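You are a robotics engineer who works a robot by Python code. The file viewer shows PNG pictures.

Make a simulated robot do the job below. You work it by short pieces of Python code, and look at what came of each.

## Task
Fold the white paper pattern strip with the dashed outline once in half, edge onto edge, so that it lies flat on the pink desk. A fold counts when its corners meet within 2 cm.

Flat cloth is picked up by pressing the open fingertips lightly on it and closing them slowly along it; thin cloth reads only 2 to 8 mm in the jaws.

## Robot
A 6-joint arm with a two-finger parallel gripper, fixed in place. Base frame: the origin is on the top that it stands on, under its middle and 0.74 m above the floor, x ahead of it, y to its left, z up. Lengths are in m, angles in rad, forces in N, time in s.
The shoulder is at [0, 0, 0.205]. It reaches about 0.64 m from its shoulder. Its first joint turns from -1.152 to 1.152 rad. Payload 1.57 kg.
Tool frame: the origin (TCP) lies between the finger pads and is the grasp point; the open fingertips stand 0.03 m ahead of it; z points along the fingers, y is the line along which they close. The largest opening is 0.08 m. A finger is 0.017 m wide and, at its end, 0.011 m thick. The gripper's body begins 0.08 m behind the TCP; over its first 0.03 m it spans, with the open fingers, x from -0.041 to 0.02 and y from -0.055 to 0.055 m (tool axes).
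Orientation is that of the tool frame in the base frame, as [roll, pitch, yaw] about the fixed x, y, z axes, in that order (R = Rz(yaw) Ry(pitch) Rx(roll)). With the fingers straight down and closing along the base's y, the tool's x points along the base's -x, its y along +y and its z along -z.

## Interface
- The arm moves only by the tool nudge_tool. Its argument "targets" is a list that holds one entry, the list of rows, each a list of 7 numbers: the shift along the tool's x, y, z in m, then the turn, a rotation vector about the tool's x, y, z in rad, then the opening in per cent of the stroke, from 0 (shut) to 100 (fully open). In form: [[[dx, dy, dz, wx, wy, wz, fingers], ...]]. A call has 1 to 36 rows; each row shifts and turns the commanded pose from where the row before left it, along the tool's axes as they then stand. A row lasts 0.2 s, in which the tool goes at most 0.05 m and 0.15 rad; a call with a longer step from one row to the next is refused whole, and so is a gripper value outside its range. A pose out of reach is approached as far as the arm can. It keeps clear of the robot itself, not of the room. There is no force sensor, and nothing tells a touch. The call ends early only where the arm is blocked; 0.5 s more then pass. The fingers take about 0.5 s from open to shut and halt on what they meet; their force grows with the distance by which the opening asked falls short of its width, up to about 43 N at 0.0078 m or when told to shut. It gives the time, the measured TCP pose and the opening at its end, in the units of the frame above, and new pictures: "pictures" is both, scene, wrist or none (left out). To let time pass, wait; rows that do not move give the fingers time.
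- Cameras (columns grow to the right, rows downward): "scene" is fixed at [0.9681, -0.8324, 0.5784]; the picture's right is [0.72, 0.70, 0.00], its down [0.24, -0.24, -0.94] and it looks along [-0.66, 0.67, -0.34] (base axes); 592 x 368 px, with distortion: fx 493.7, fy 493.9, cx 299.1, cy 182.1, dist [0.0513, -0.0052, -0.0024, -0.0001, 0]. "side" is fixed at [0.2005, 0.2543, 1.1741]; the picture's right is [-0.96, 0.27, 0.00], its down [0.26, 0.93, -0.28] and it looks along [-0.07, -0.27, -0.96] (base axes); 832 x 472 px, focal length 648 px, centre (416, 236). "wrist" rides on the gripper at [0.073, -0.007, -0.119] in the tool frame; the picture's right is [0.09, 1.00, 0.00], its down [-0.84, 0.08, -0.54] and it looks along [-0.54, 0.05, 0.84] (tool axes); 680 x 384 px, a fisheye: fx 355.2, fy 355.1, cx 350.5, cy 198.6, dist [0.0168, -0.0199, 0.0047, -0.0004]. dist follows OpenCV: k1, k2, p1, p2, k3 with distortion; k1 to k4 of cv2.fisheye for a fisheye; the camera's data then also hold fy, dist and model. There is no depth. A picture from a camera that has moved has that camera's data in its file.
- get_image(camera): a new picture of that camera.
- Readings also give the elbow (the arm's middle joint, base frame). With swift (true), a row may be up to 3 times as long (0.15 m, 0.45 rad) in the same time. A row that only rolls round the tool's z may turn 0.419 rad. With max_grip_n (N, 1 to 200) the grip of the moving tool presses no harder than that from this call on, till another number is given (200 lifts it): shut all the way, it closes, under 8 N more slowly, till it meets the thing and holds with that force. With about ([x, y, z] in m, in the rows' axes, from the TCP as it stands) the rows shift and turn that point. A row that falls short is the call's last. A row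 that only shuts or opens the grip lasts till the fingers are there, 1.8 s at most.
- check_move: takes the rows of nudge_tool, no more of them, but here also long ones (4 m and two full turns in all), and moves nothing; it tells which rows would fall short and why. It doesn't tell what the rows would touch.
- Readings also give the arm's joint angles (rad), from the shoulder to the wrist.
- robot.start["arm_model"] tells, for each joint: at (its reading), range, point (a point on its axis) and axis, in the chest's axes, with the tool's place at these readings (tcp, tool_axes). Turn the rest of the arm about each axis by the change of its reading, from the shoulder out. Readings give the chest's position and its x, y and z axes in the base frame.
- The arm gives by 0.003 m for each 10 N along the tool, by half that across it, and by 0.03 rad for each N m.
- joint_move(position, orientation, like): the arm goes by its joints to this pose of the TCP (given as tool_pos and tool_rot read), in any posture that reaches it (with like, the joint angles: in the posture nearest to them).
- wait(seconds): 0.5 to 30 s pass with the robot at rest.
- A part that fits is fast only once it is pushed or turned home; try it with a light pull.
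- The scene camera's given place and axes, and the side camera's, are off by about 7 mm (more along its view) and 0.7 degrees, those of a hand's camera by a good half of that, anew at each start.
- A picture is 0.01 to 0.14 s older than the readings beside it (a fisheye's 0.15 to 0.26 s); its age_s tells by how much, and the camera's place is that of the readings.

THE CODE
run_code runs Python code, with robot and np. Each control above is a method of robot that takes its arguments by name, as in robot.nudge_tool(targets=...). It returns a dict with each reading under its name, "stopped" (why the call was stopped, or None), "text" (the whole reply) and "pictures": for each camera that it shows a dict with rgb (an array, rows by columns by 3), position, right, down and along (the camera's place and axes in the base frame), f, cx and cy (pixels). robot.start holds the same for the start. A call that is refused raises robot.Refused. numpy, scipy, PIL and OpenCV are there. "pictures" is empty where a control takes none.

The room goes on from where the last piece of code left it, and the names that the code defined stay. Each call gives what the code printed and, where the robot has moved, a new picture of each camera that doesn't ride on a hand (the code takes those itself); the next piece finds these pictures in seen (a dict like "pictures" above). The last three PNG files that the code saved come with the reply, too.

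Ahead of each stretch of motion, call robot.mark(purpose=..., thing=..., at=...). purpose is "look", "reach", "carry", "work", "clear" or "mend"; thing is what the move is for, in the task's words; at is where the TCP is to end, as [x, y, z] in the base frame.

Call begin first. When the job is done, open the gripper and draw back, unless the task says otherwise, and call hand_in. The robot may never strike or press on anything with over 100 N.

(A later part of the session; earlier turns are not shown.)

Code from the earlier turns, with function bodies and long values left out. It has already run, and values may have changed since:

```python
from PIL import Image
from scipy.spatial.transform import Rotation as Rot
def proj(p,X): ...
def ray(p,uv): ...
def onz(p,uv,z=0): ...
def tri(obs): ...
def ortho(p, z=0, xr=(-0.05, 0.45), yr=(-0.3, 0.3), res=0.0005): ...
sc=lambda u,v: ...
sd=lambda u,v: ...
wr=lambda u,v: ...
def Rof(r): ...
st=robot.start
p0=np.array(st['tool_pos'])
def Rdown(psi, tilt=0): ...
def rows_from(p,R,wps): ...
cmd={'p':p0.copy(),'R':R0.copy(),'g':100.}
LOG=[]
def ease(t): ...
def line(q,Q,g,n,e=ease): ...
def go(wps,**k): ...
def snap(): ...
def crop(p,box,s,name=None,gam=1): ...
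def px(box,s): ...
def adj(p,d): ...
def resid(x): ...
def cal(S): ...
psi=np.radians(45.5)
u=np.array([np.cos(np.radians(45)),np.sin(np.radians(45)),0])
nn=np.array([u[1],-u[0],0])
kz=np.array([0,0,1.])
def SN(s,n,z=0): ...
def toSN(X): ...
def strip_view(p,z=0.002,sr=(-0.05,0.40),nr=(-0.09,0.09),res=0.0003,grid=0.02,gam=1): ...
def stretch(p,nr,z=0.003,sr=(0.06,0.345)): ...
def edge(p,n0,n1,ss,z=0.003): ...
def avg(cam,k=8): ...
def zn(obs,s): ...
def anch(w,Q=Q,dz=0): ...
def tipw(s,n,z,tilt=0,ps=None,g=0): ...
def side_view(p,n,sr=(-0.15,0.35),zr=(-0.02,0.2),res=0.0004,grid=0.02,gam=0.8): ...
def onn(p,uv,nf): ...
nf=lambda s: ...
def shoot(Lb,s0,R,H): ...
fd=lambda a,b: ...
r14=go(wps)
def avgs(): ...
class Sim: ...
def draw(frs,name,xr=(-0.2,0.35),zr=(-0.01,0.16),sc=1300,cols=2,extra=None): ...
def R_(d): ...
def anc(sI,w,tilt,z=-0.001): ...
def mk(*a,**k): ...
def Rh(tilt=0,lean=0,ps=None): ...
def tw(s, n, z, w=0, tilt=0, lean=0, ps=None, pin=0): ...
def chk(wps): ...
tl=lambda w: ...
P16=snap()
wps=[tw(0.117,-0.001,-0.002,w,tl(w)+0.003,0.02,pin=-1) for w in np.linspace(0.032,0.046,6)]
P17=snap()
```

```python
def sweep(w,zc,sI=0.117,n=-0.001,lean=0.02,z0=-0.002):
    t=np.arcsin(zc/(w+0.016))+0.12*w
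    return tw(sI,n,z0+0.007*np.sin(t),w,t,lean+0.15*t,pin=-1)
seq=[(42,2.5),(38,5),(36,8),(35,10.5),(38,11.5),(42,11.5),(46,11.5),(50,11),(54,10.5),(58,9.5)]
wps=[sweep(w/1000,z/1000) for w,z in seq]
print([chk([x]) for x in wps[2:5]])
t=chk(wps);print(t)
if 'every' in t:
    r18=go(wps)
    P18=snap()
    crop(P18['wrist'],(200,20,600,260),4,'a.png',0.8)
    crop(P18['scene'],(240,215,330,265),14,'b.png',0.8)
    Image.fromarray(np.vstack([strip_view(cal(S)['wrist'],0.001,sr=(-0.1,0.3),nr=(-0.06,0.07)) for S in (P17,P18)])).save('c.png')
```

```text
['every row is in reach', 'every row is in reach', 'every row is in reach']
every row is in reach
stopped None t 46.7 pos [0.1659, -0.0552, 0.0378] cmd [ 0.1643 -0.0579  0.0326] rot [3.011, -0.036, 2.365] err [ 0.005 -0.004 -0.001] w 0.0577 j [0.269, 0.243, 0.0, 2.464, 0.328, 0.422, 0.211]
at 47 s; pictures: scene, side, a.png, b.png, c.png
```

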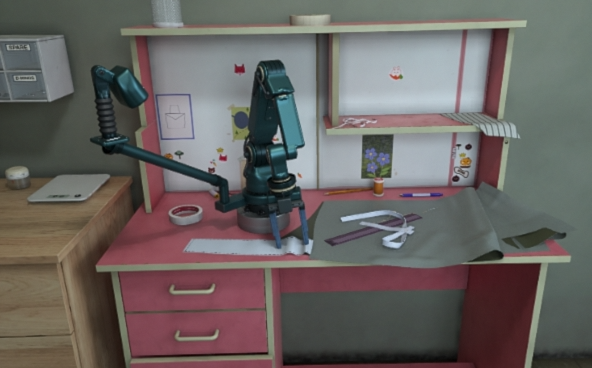

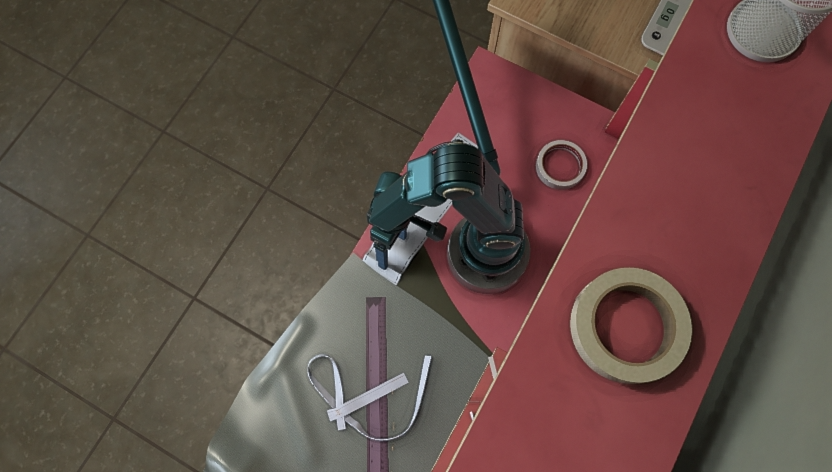

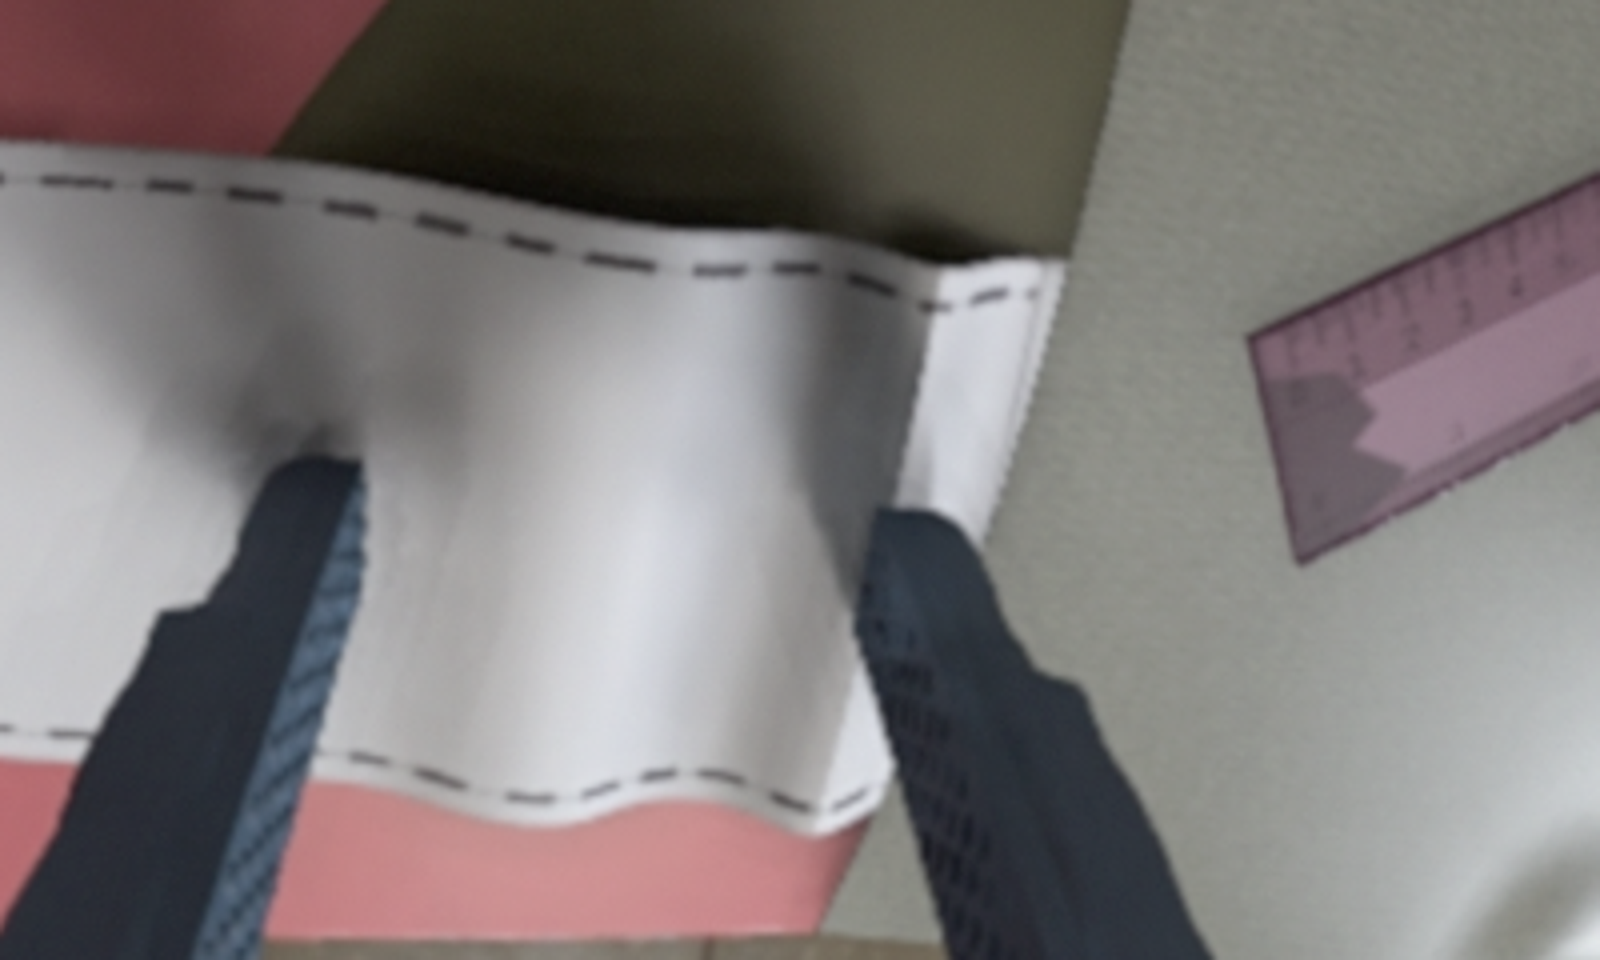

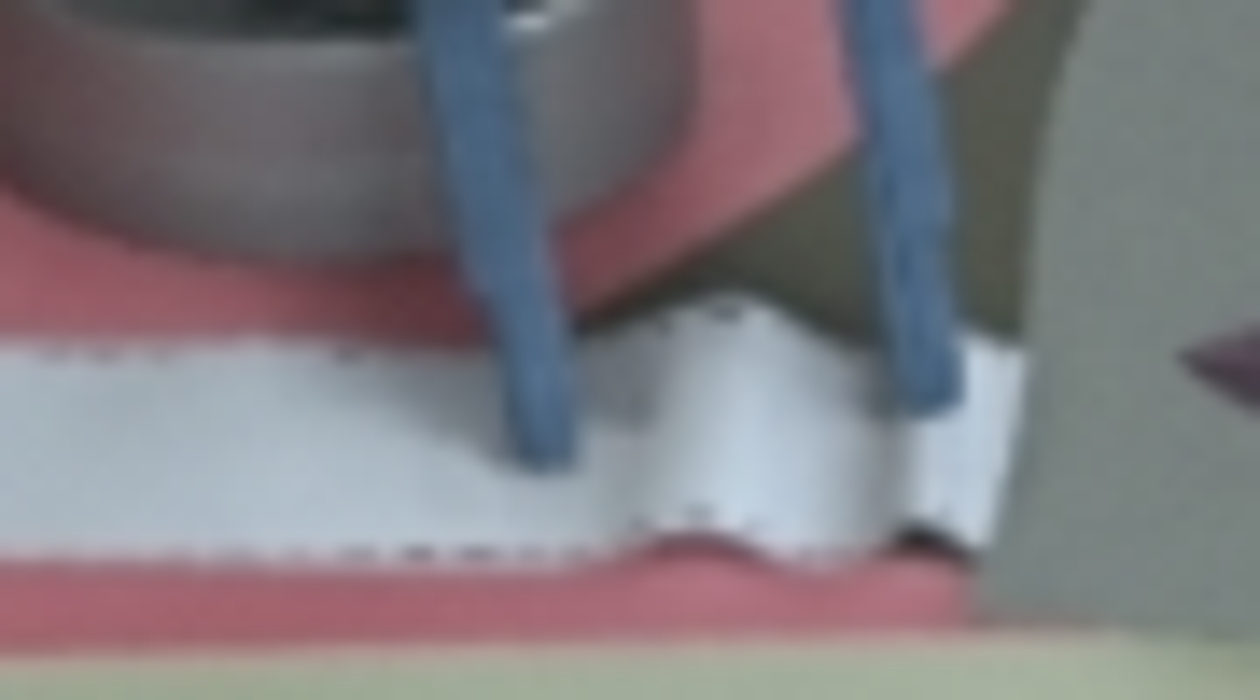

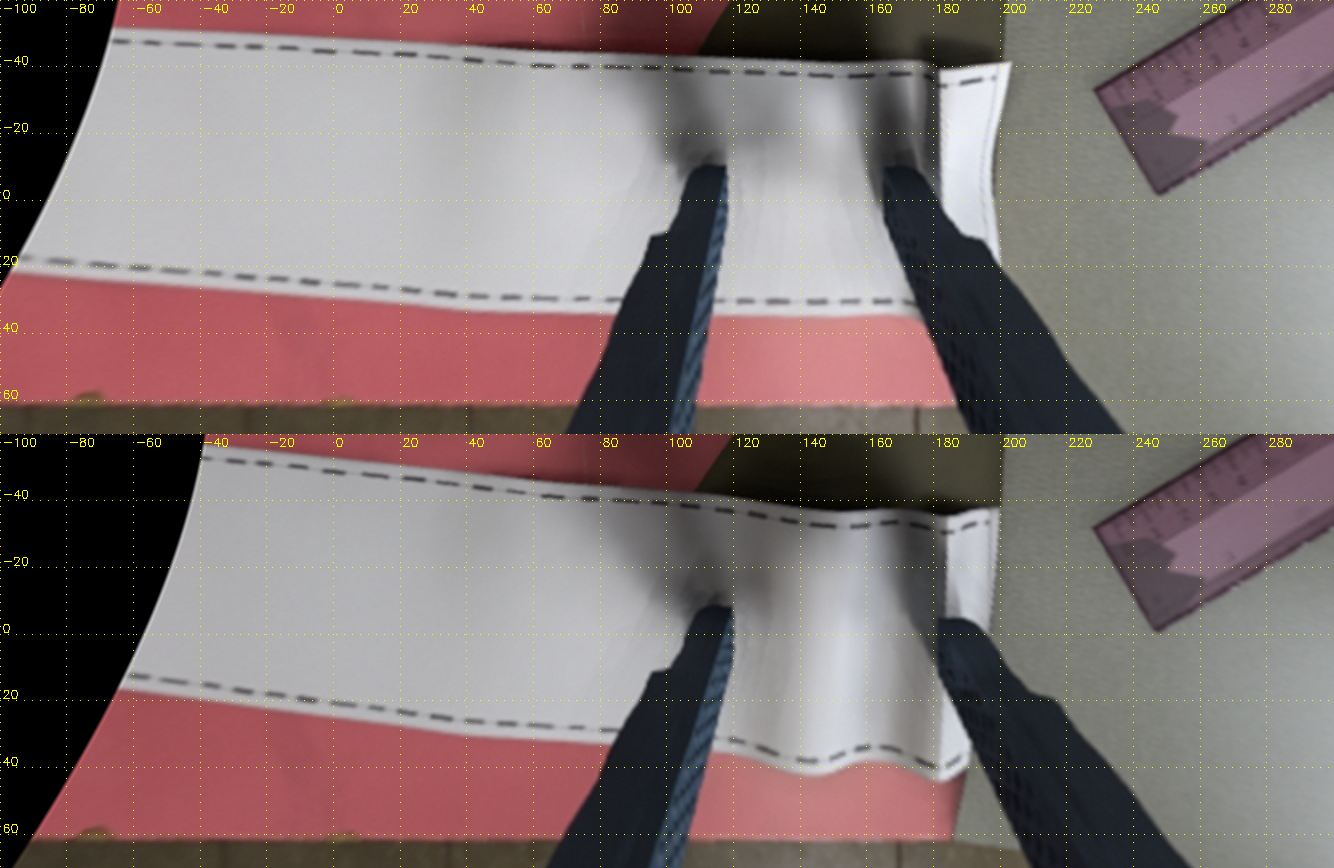

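```python
wps=[tw(s,-0.001,z,0.058,t,0.035,pin=1) for s,z,t in [(0.1745,0.0085,0.10),(0.174,0.009,0.05),(0.173,0.008,0.0),(0.172,0.006,-0.04),(0.171,0.004,-0.07),(0.170,0.002,-0.08),(0.170,0.0005,-0.08),(0.170,0.0,-0.08)]]
r19=go(wps)
P19=snap()
crop(P19['wrist'],(200,20,600,260),4,'a.png',0.8)
crop(P19['scene'],(240,215,330,265),14,'b.png',0.8)
Image.fromarray(np.vstack([strip_view(cal(S)['wrist'],0.001,sr=(-0.1,0.3),nr=(-0.06,0.07)) for S in (P18,P19)])).save('c.png')
```

```text
stopped None t 48.6 pos [0.1673, -0.0544, 0.0359] cmd [ 0.1658 -0.0567  0.0322] rot [-3.063, -0.034, 2.367] err [-0.001 -0.001 -0.002] w 0.0578 j [0.04, 0.283, 0.0, 2.456, -0.073, 0.483, 0.801]
at 49 s; pictures: scene, side, a.png, b.png, c.png
```

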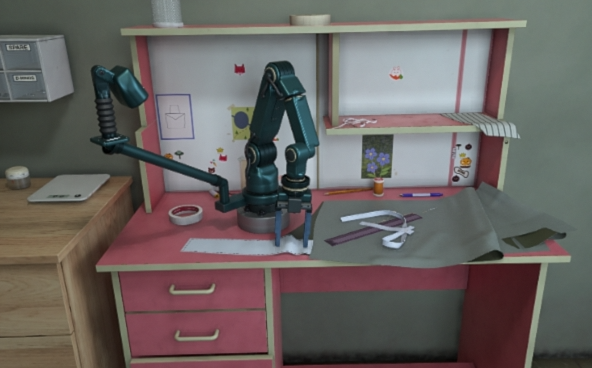

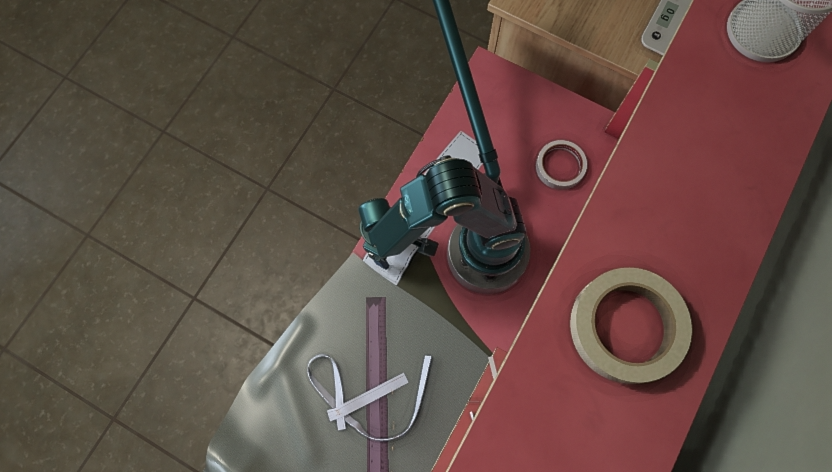

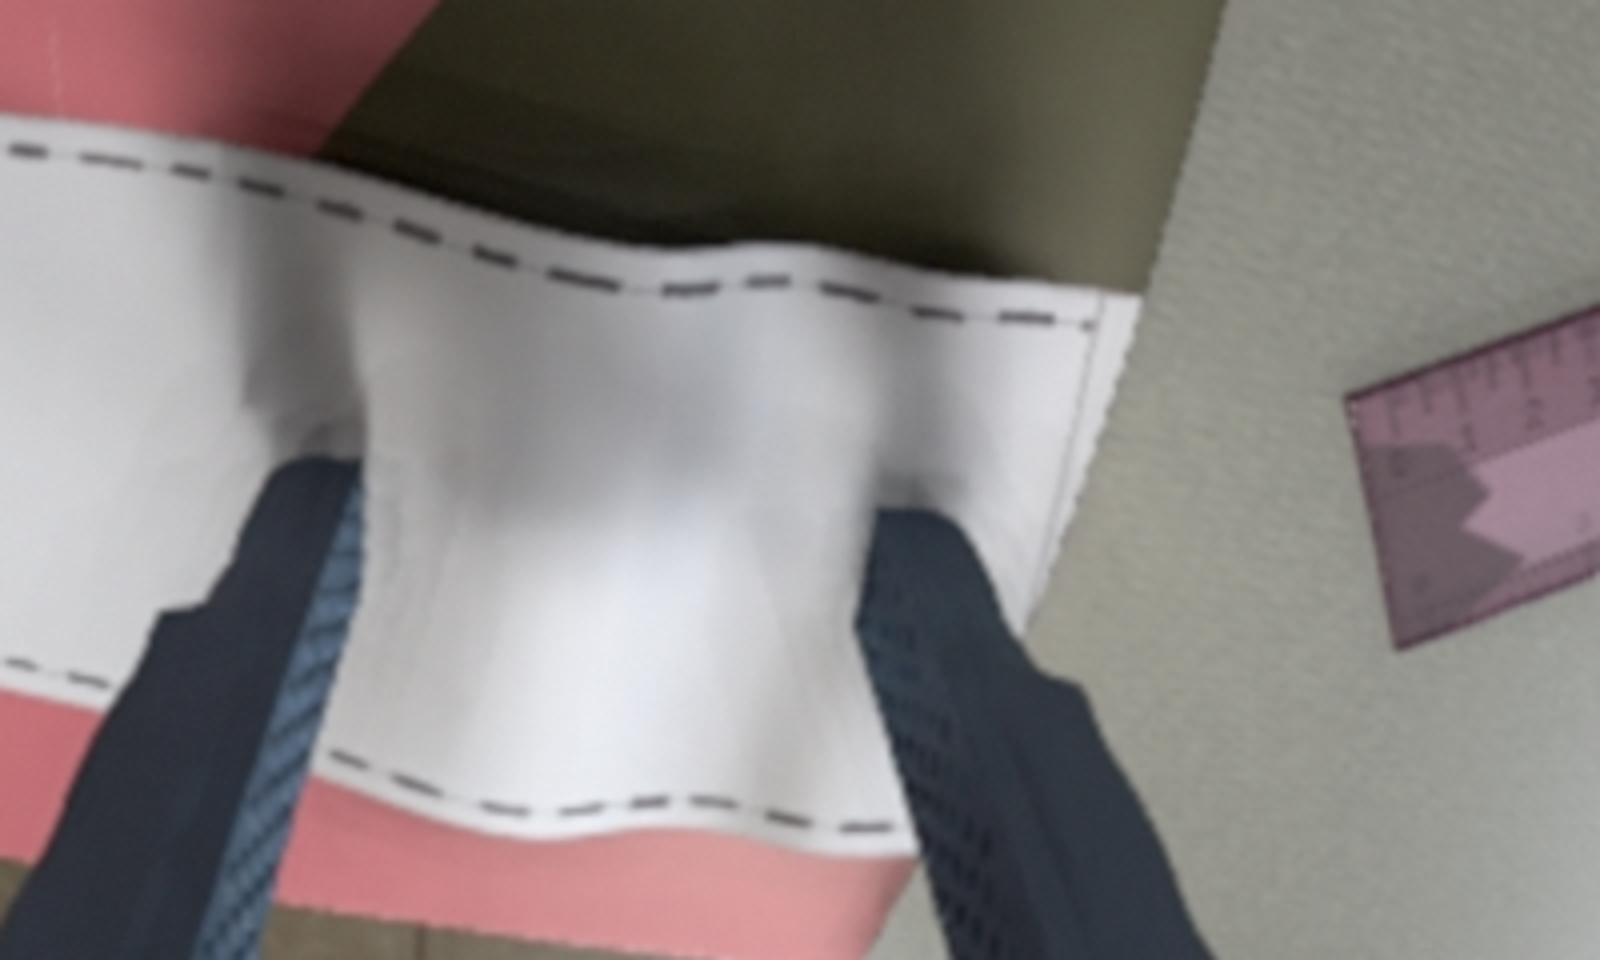

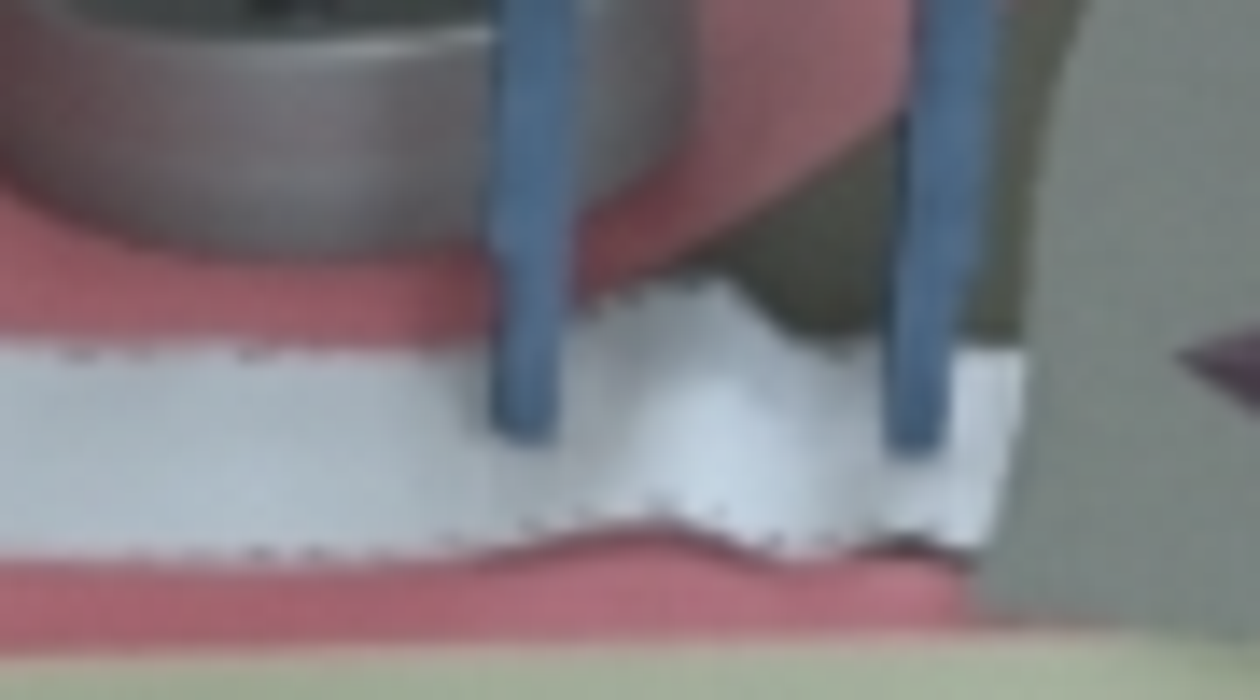

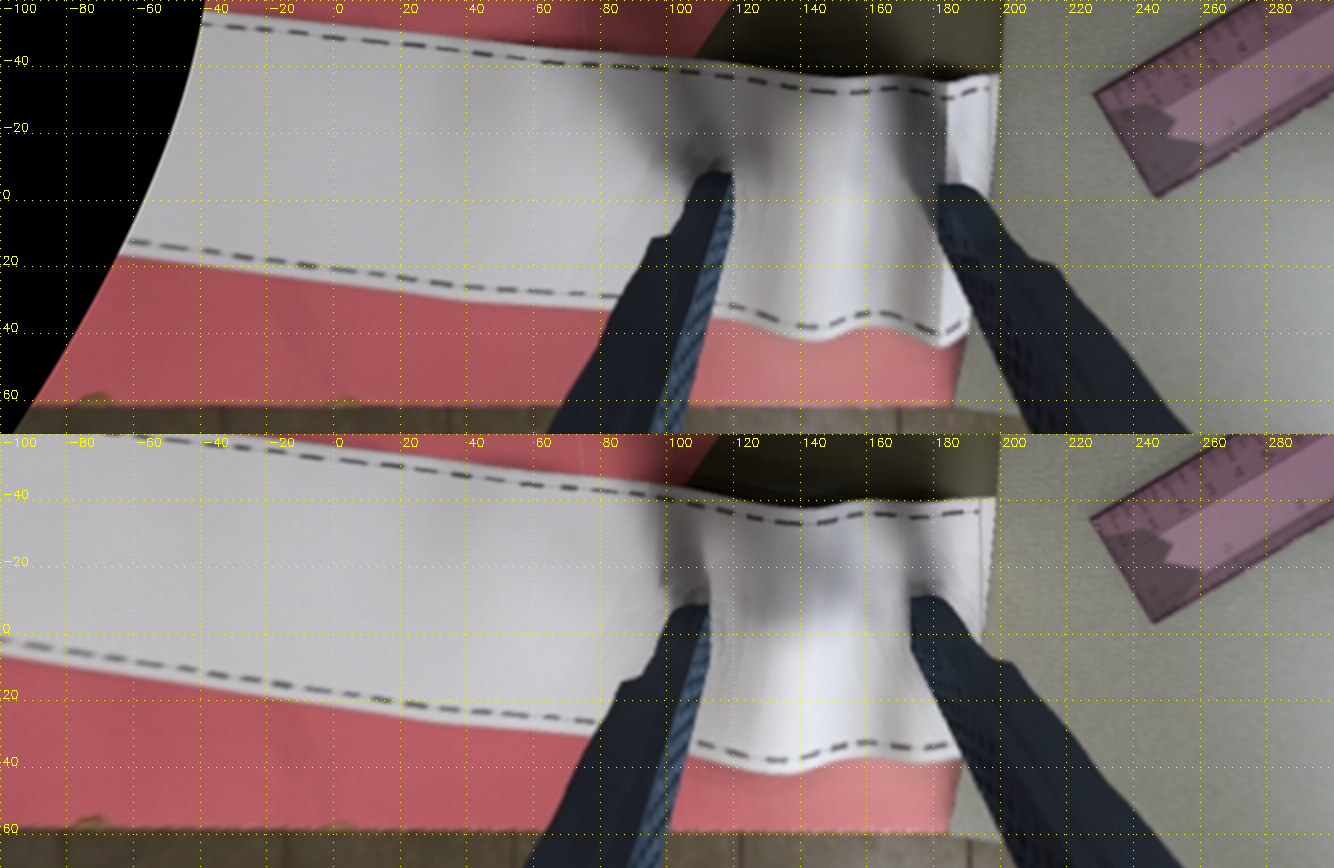

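```python
wps=line(*tw(0.150,0.0,0.036,0.016,0,0.02),7)
# keep the opening until the tips are above the wave
wps=[(p,Q_,g if i>2 else cmd['g']) for i,(p,Q_,g) in enumerate(wps)]
for i,g in zip(range(3,7),(62,45,29,20)): wps[i]=(wps[i][0],wps[i][1],g)
r20=go(wps)
C20=avgs()
crop(C20['wrist'],(200,20,600,260),4,'a.png',0.8)
Image.fromarray(np.vstack([side_view(C20['scene'],n,sr=(0.05,0.25),zr=(-0.02,0.06),res=0.00015,grid=0.01) for n in (0.037,-0.04)])).save('b.png')
Image.fromarray(np.vstack([strip_view(C20['wrist'],0.001,sr=(-0.18,0.25)),strip_view(C20['side'],0.001,sr=(-0.18,0.25))])).save('c.png')
```

```text
stopped None t 50.7 pos [0.1712, -0.0494, 0.0691] cmd [ 0.1705 -0.0523  0.066 ] rot [3.141, -0.023, 2.369] err [-0.001  0.003 -0.004] w 0.0155 j [0.075, 0.11, 0.0, 2.419, 0.024, 0.63, 0.679]
at 51 s; pictures: scene, side, a.png, b.png, c.png
```

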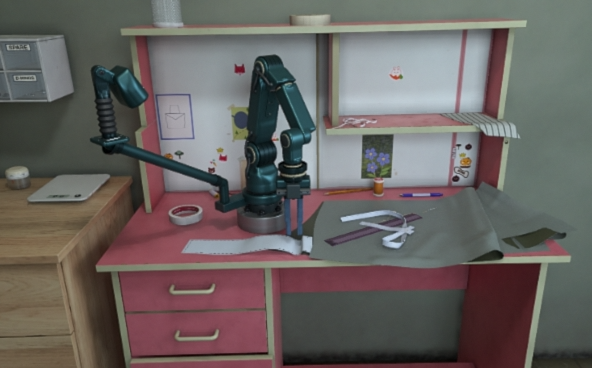

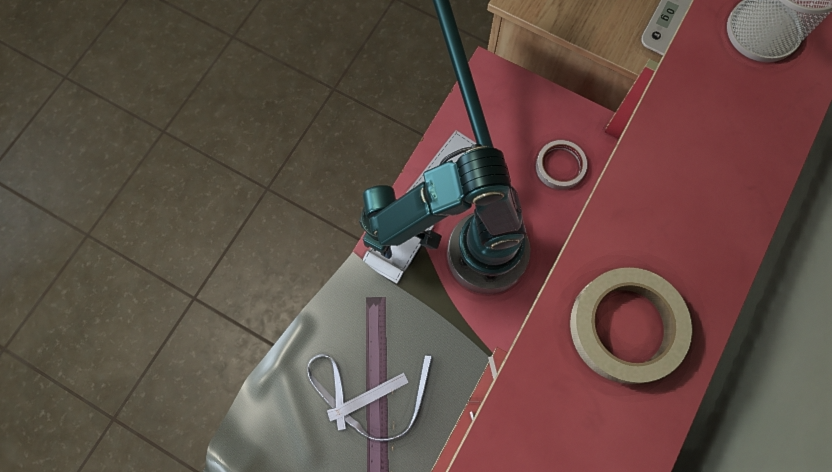

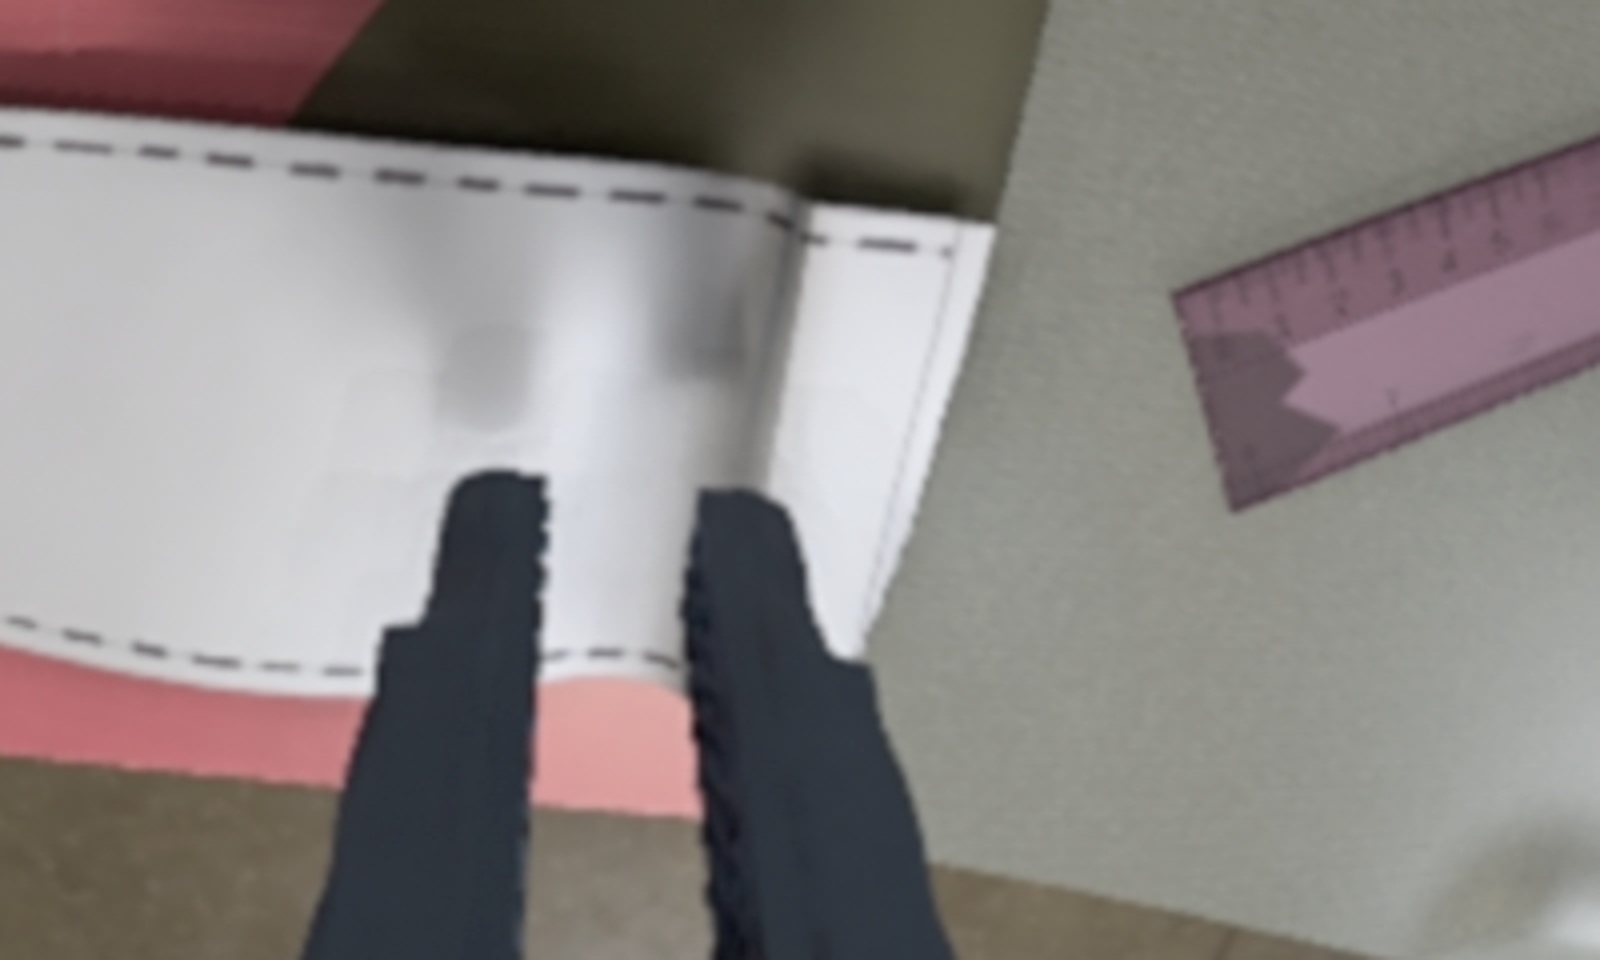

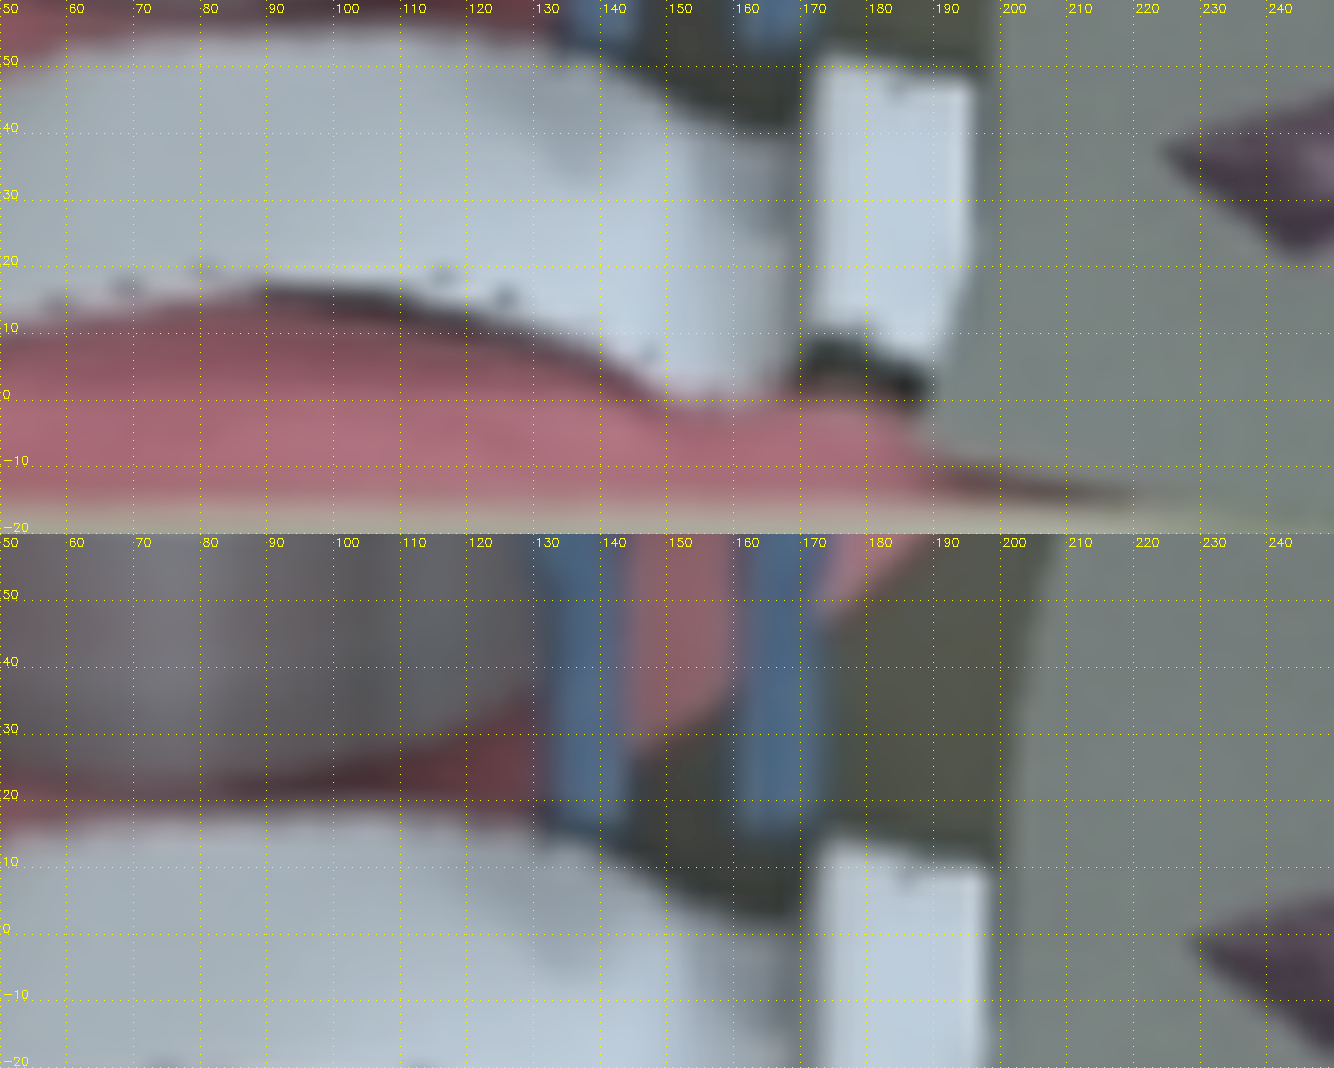

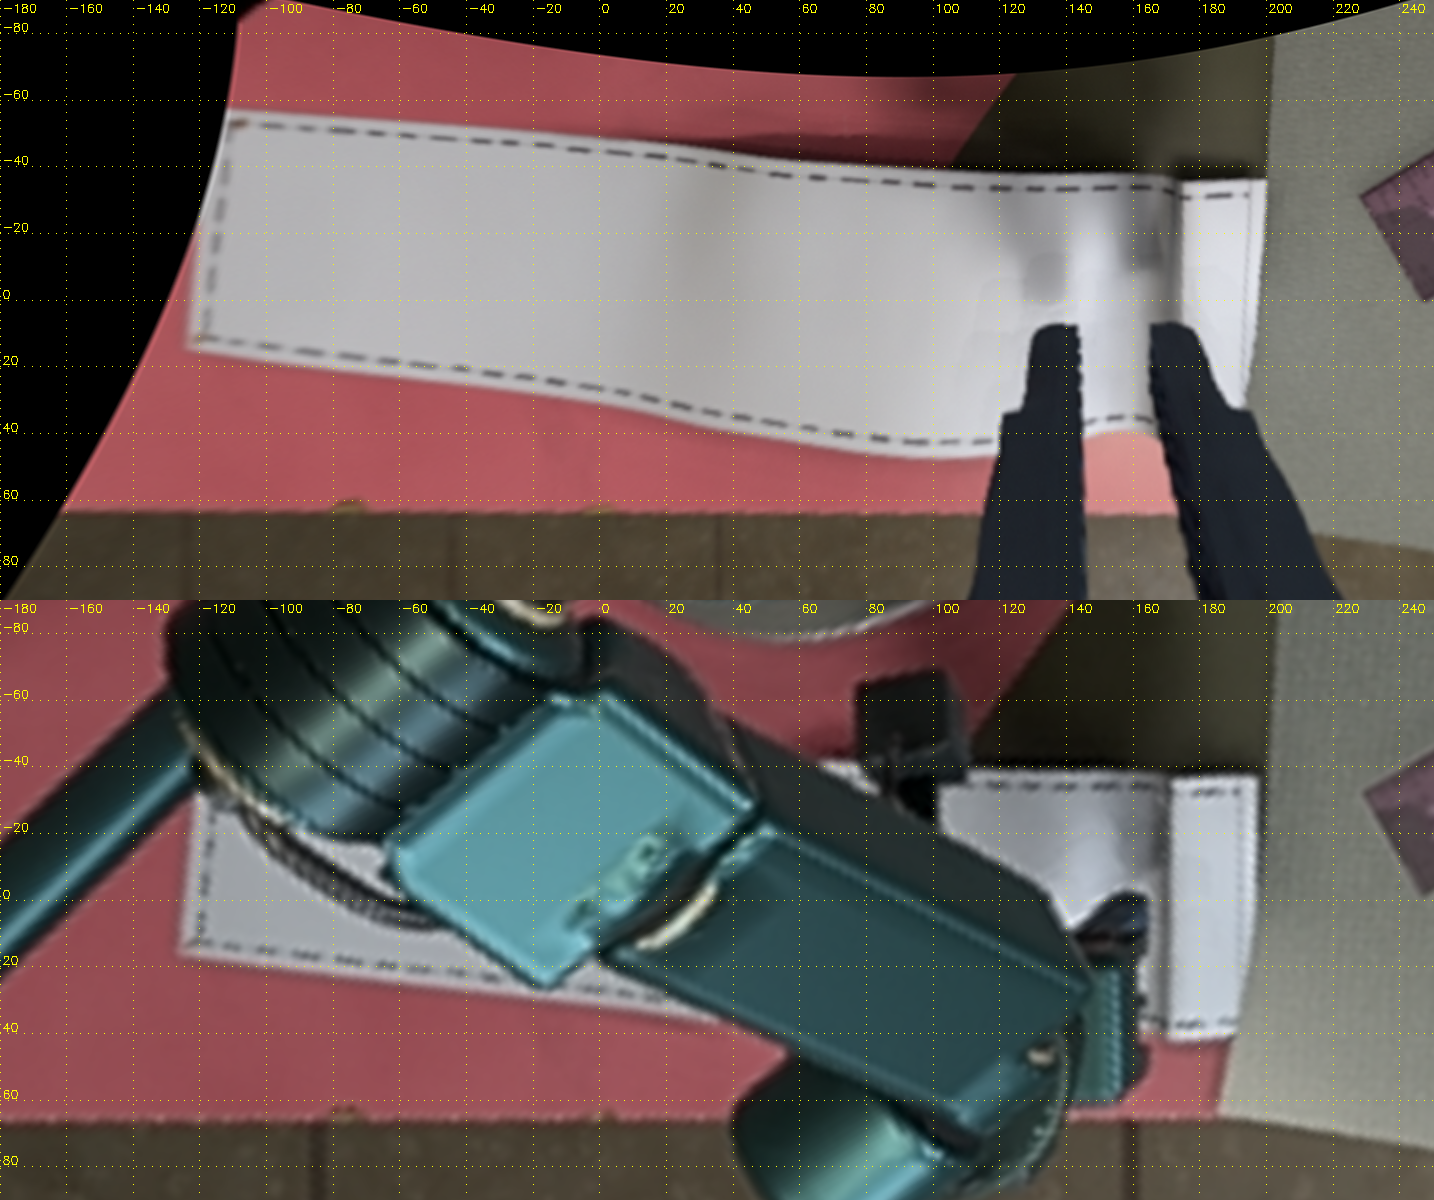

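```python
frs=[]
cases=[]
for Lb_ in (0.07,0.085):
  for b in [(0,0,0),(30,85,-75),(30,60,-60),(0,60,-60),(-20,60,-60),(0,30,-60)]:
    cases.append((Lb_,{11:116,3:-b[0],2:-b[1],1:-b[2]}))
for Lb_,d in cases:
    ang=R_({11:150})
    S=Sim(-0.1,R_(d),Lb_,1.05,hand=(0.3,0.2,0,0.08),ang=ang);S.move(S.h,2.0);frs+=S.fr
    p=S.pts();print(Lb_,d,'H %.0f'%(p[:,1].max()*1000),'gap %.0f'%(np.linalg.norm(p[0]-p[-1])*1000),((p[-1]-p[0])*1000).round())
draw(frs,'a.png',xr=(-0.15,0.15),zr=(-0.01,0.1),sc=1600,cols=3)
crop(C20['scene'],(170,215,370,270),7,'b.png',0.8)
```

```text
0.07 {11: 116, 3: 0, 2: 0, 1: 0} H 18 gap 2 [1. 1.]
0.07 {11: 116, 3: -30, 2: -85, 1: 75} H 21 gap 7 [-5.  4.]
0.07 {11: 116, 3: -30, 2: -60, 1: 60} H 21 gap 7 [-5.  4.]
0.07 {11: 116, 3: 0, 2: -60, 1: 60} H 20 gap 4 [-4.  1.]
0.07 {11: 116, 3: 20, 2: -60, 1: 60} H 19 gap 5 [-5.  1.]
0.07 {11: 116, 3: 0, 2: -30, 1: 60} H 20 gap 4 [-4.  1.]
0.085 {11: 116, 3: 0, 2: 0, 1: 0} H 23 gap 3 [3. 1.]
0.085 {11: 116, 3: -30, 2: -85, 1: 75} H 24 gap 7 [-6.  4.]
0.085 {11: 116, 3: -30, 2: -60, 1: 60} H 24 gap 7 [-6.  3.]
0.085 {11: 116, 3: 0, 2: -60, 1: 60} H 23 gap 4 [-4.  0.]
0.085 {11: 116, 3: 20, 2: -60, 1: 60} H 24 gap 4 [-4.  0.]
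0.085 {11: 116, 3: 0, 2: -30, 1: 60} H 25 gap 4 [-4.  1.]
at 51 s; pictures: a.png, b.png
```

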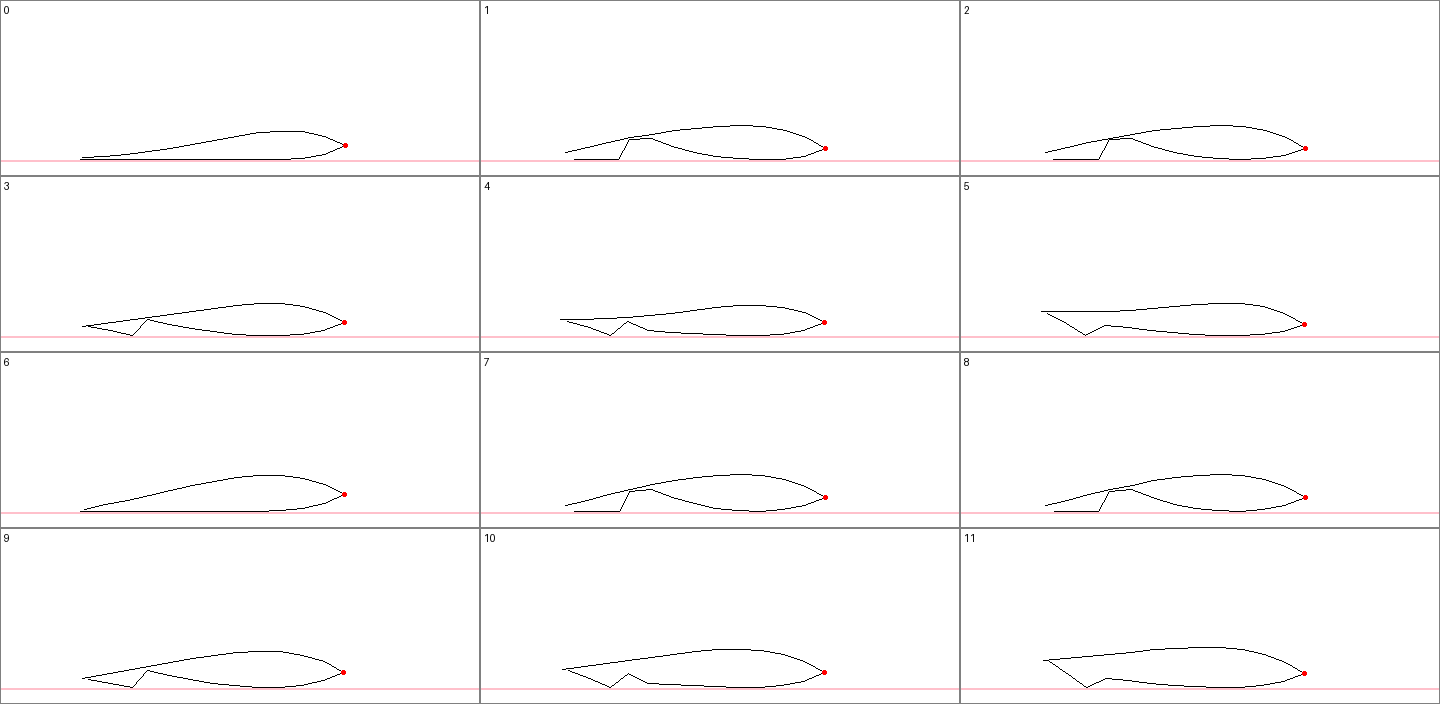

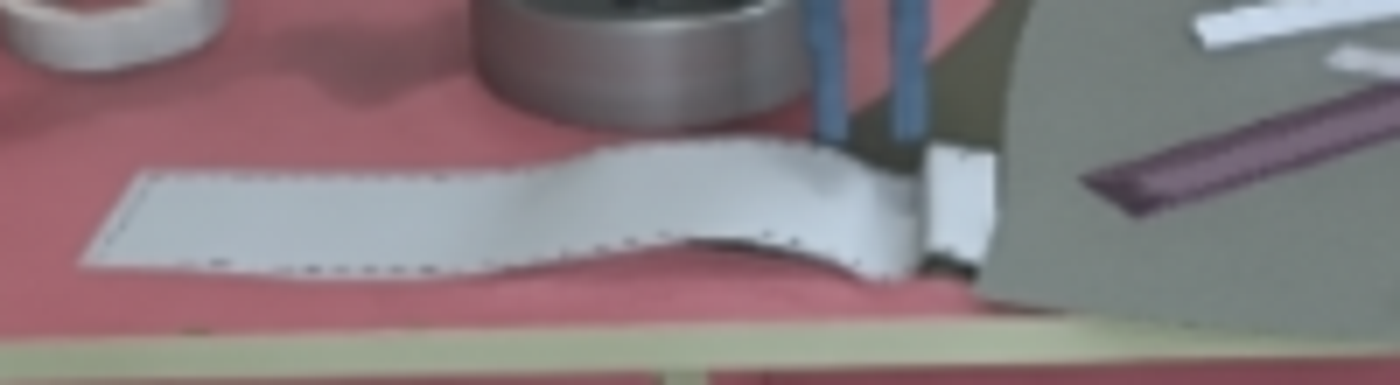

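```python
am=robot.start['arm_model']
def fk(j):
    p=np.array(am['tcp'],float);R=np.array(am['tool_axes'],float).T
    for i in reversed(range(7)):
        ax=np.array(am['axis'][i],float)
        if not ax.any():continue
        M=Rot.from_rotvec(ax/np.linalg.norm(ax)*(j[i]-am['at'][i])).as_matrix();c=np.array(am['point'][i])
        p=c+M@(p-c);R=M@R
    return p+np.array([0,0,0.205]),R
cm=[(.279,.0555,.068),(.2812,.056,.0315),(.2812,.056,.0315),(.2902,.0548,.0302),(.2811,.0455,.0306),(.2902,.0548,.0302),(.2897,.0543,.0293),(.2824,.0469,.0293),(.2667,.0308,.0295),(.1922,-.039,.1371),(.174,-.0572,.038),(.1514,-.0756,.09),(.1652,-.0583,.044),(.163,-.0604,.0285),(.1553,-.0724,.085),(.1568,-.0645,.0297),(.1618,-.0593,.0288),(.1643,-.0579,.0326),(.1658,-.0567,.0322),(.1705,-.0523,.066)]
print('start',((fk(st['joint angles'])[0]-p0)*1000).round(1))
for i,(r,c) in enumerate(zip(LOG,cm)):
    p,R=fk(r['joint angles']);f=lambda v:(np.array([v@u,v@nn,v[2]])*1000).round(1)
    print(i+1,'fk-cmd',f(p-c),'read-cmd',f(np.array(r['tool_pos'])-c),'fk tip z %.1f'%((p+0.03*R[:,2])[2]*1000))
print(r14['text'])
```

```text
start [-0.4  1.4 -0.2]
1 fk-cmd [ 1.4  0.6 -0.1] read-cmd [ 1.8  0.8 -0.2] fk tip z 37.9
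2 fk-cmd [ 0.5 -1.3  1.6] read-cmd [-0.1 -1.8  2. ] fk tip z 3.1
3 fk-cmd [ 0.9 -1.7  1.9] read-cmd [-0.1 -1.8  2. ] fk tip z 3.4
4 fk-cmd [ 1.1 -2.   2.6] read-cmd [ 1.  -3.1  2.6] fk tip z 2.8
5 fk-cmd [ 1.3 -1.2  1.9] read-cmd [ 2.2 -0.9  1.9] fk tip z 2.6
6 fk-cmd [-0.6 -1.2  2.1] read-cmd [0.6 0.  1.6] fk tip z 2.3
7 fk-cmd [ 0.  -1.4  2.6] read-cmd [ 1.  -0.   2.1] fk tip z 1.9
8 fk-cmd [ 3.1 -1.   2.9] read-cmd [ 1.9 -0.4  2.4] fk tip z 2.2
9 fk-cmd [ 4.  -1.6  2.6] read-cmd [ 3.3 -1.2  1.6] fk tip z 2.1
10 fk-cmd [ 1.3 -2.5 -0.4] read-cmd [ 1.7 -1.6  0.7] fk tip z 106.7
11 fk-cmd [ 1.7 -1.6 -0.1] read-cmd [ 1.8 -1.6 -1. ] fk tip z 7.9
12 fk-cmd [ 1.3 -2.  -0.3] read-cmd [ 1.2 -2.5 -0.5] fk tip z 59.7
13 fk-cmd [ 0.6 -0.5  0.3] read-cmd [0.3 0.7 0.7] fk tip z 14.3
14 fk-cmd [ 1.7 -1.1  3.2] read-cmd [1.8 0.4 3.6] fk tip z 1.7
15 fk-cmd [ 2.4 -1.9  2.6] read-cmd [ 2.9 -2.5  2.9] fk tip z 57.6
16 fk-cmd [ 1.7 -1.9  2.6] read-cmd [ 1.8 -1.3  2.7] fk tip z 2.3
17 fk-cmd [ 1.1 -0.8  3.5] read-cmd [ 1.1 -1.1  4.3] fk tip z 2.3
18 fk-cmd [2.5 0.1 4. ] read-cmd [ 3.  -0.8  5.2] fk tip z 6.9
19 fk-cmd [ 2.5 -1.   3.4] read-cmd [ 2.7 -0.6  3.7] fk tip z 5.7
20 fk-cmd [ 1.6 -1.3  2.7] read-cmd [ 2.5 -1.6  3.1] fk tip z 38.8
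time_s: 36.1
tool_pos: [0.1646, -0.0594, 0.0321]
tool_rot: [-3.141, -0.001, 2.367]
width: 0.0001
joint angles: [0.108, 0.253, 0.0, 2.534, -0.002, 0.354, 0.67]
elbow: [0.0781, -0.0101, 0.4174]
joints allow a turn about the tool's z of: [2.269, -3.665]
chest position: [0.0002, -0.0004, 0.2055]
chest axes: [[1.0, 0.0, 0.0], [0.0, 1.0, 0.0], [0.0, 0.0, 1.0]]
at 51 s; pictures: none, as the robot has not moved
```

```python
cmd['p']=cmd['p']+0.0015*u-0.001*nn+0.0028*kz
ps=np.radians(41.3)
robot.mark(purpose='reach',thing='middle of the white paper pattern strip',at=SN(0.044,-0.004,0.031).round(4).tolist())
pa,Ra,ga=cmd['p'].copy(),cmd['R'].copy(),cmd['g']
pb,Rb,gb=tw(0.005,-0.0095,-0.0002,0.079,0.045,0.105,ps,pin=-1)
rv=Rot.from_matrix(Ra.T@Rb).as_rotvec();wps=[]
for t in np.arange(1,13)/12:
    f=ease(min(1,t/0.72));h=ease(max(0,(t-0.4)/0.6));q=pa+(pb-pa)*f;q[2]=pa[2]+(pb[2]-pa[2])*h
    wps.append((q,Ra@Rot.from_rotvec(rv*f).as_matrix(),ga+(gb-ga)*f))
t=chk(wps);print(t)
def drag(f): return tw(0.005-0.042*f,-0.0095+0.011*f,-0.0002-0.0007*f,0.079,0.045,0.105*(1-f)+0.015*f,ps,pin=-1)
if 'every' in t:
    print(chk(wps+[drag(ease(t)) for t in np.arange(1,9)/8]))
    r21=go(wps)
    P21=snap()
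    crop(P21['wrist'],(0,0,680,384),2,'a.png',0.8)
    crop(P21['scene'],(160,195,360,270),7,'b.png',0.8)
    Image.fromarray(strip_view(cal(P21)['wrist'],0.001,sr=(-0.18,0.25))).save('c.png')
```

```text
every row is in reach
every row is in reach
stopped None t 54.1 pos [0.0933, -0.1246, 0.0327] cmd [ 0.0917 -0.1251  0.0314] rot [3.104, -0.105, 2.293] err [ 0.008  0.    -0.001] w 0.0782 j [0.738, 0.267, 0.0, 2.487, 0.105, 0.489, 0.017]
at 56 s; pictures: scene, side, a.png, b.png, c.png
```

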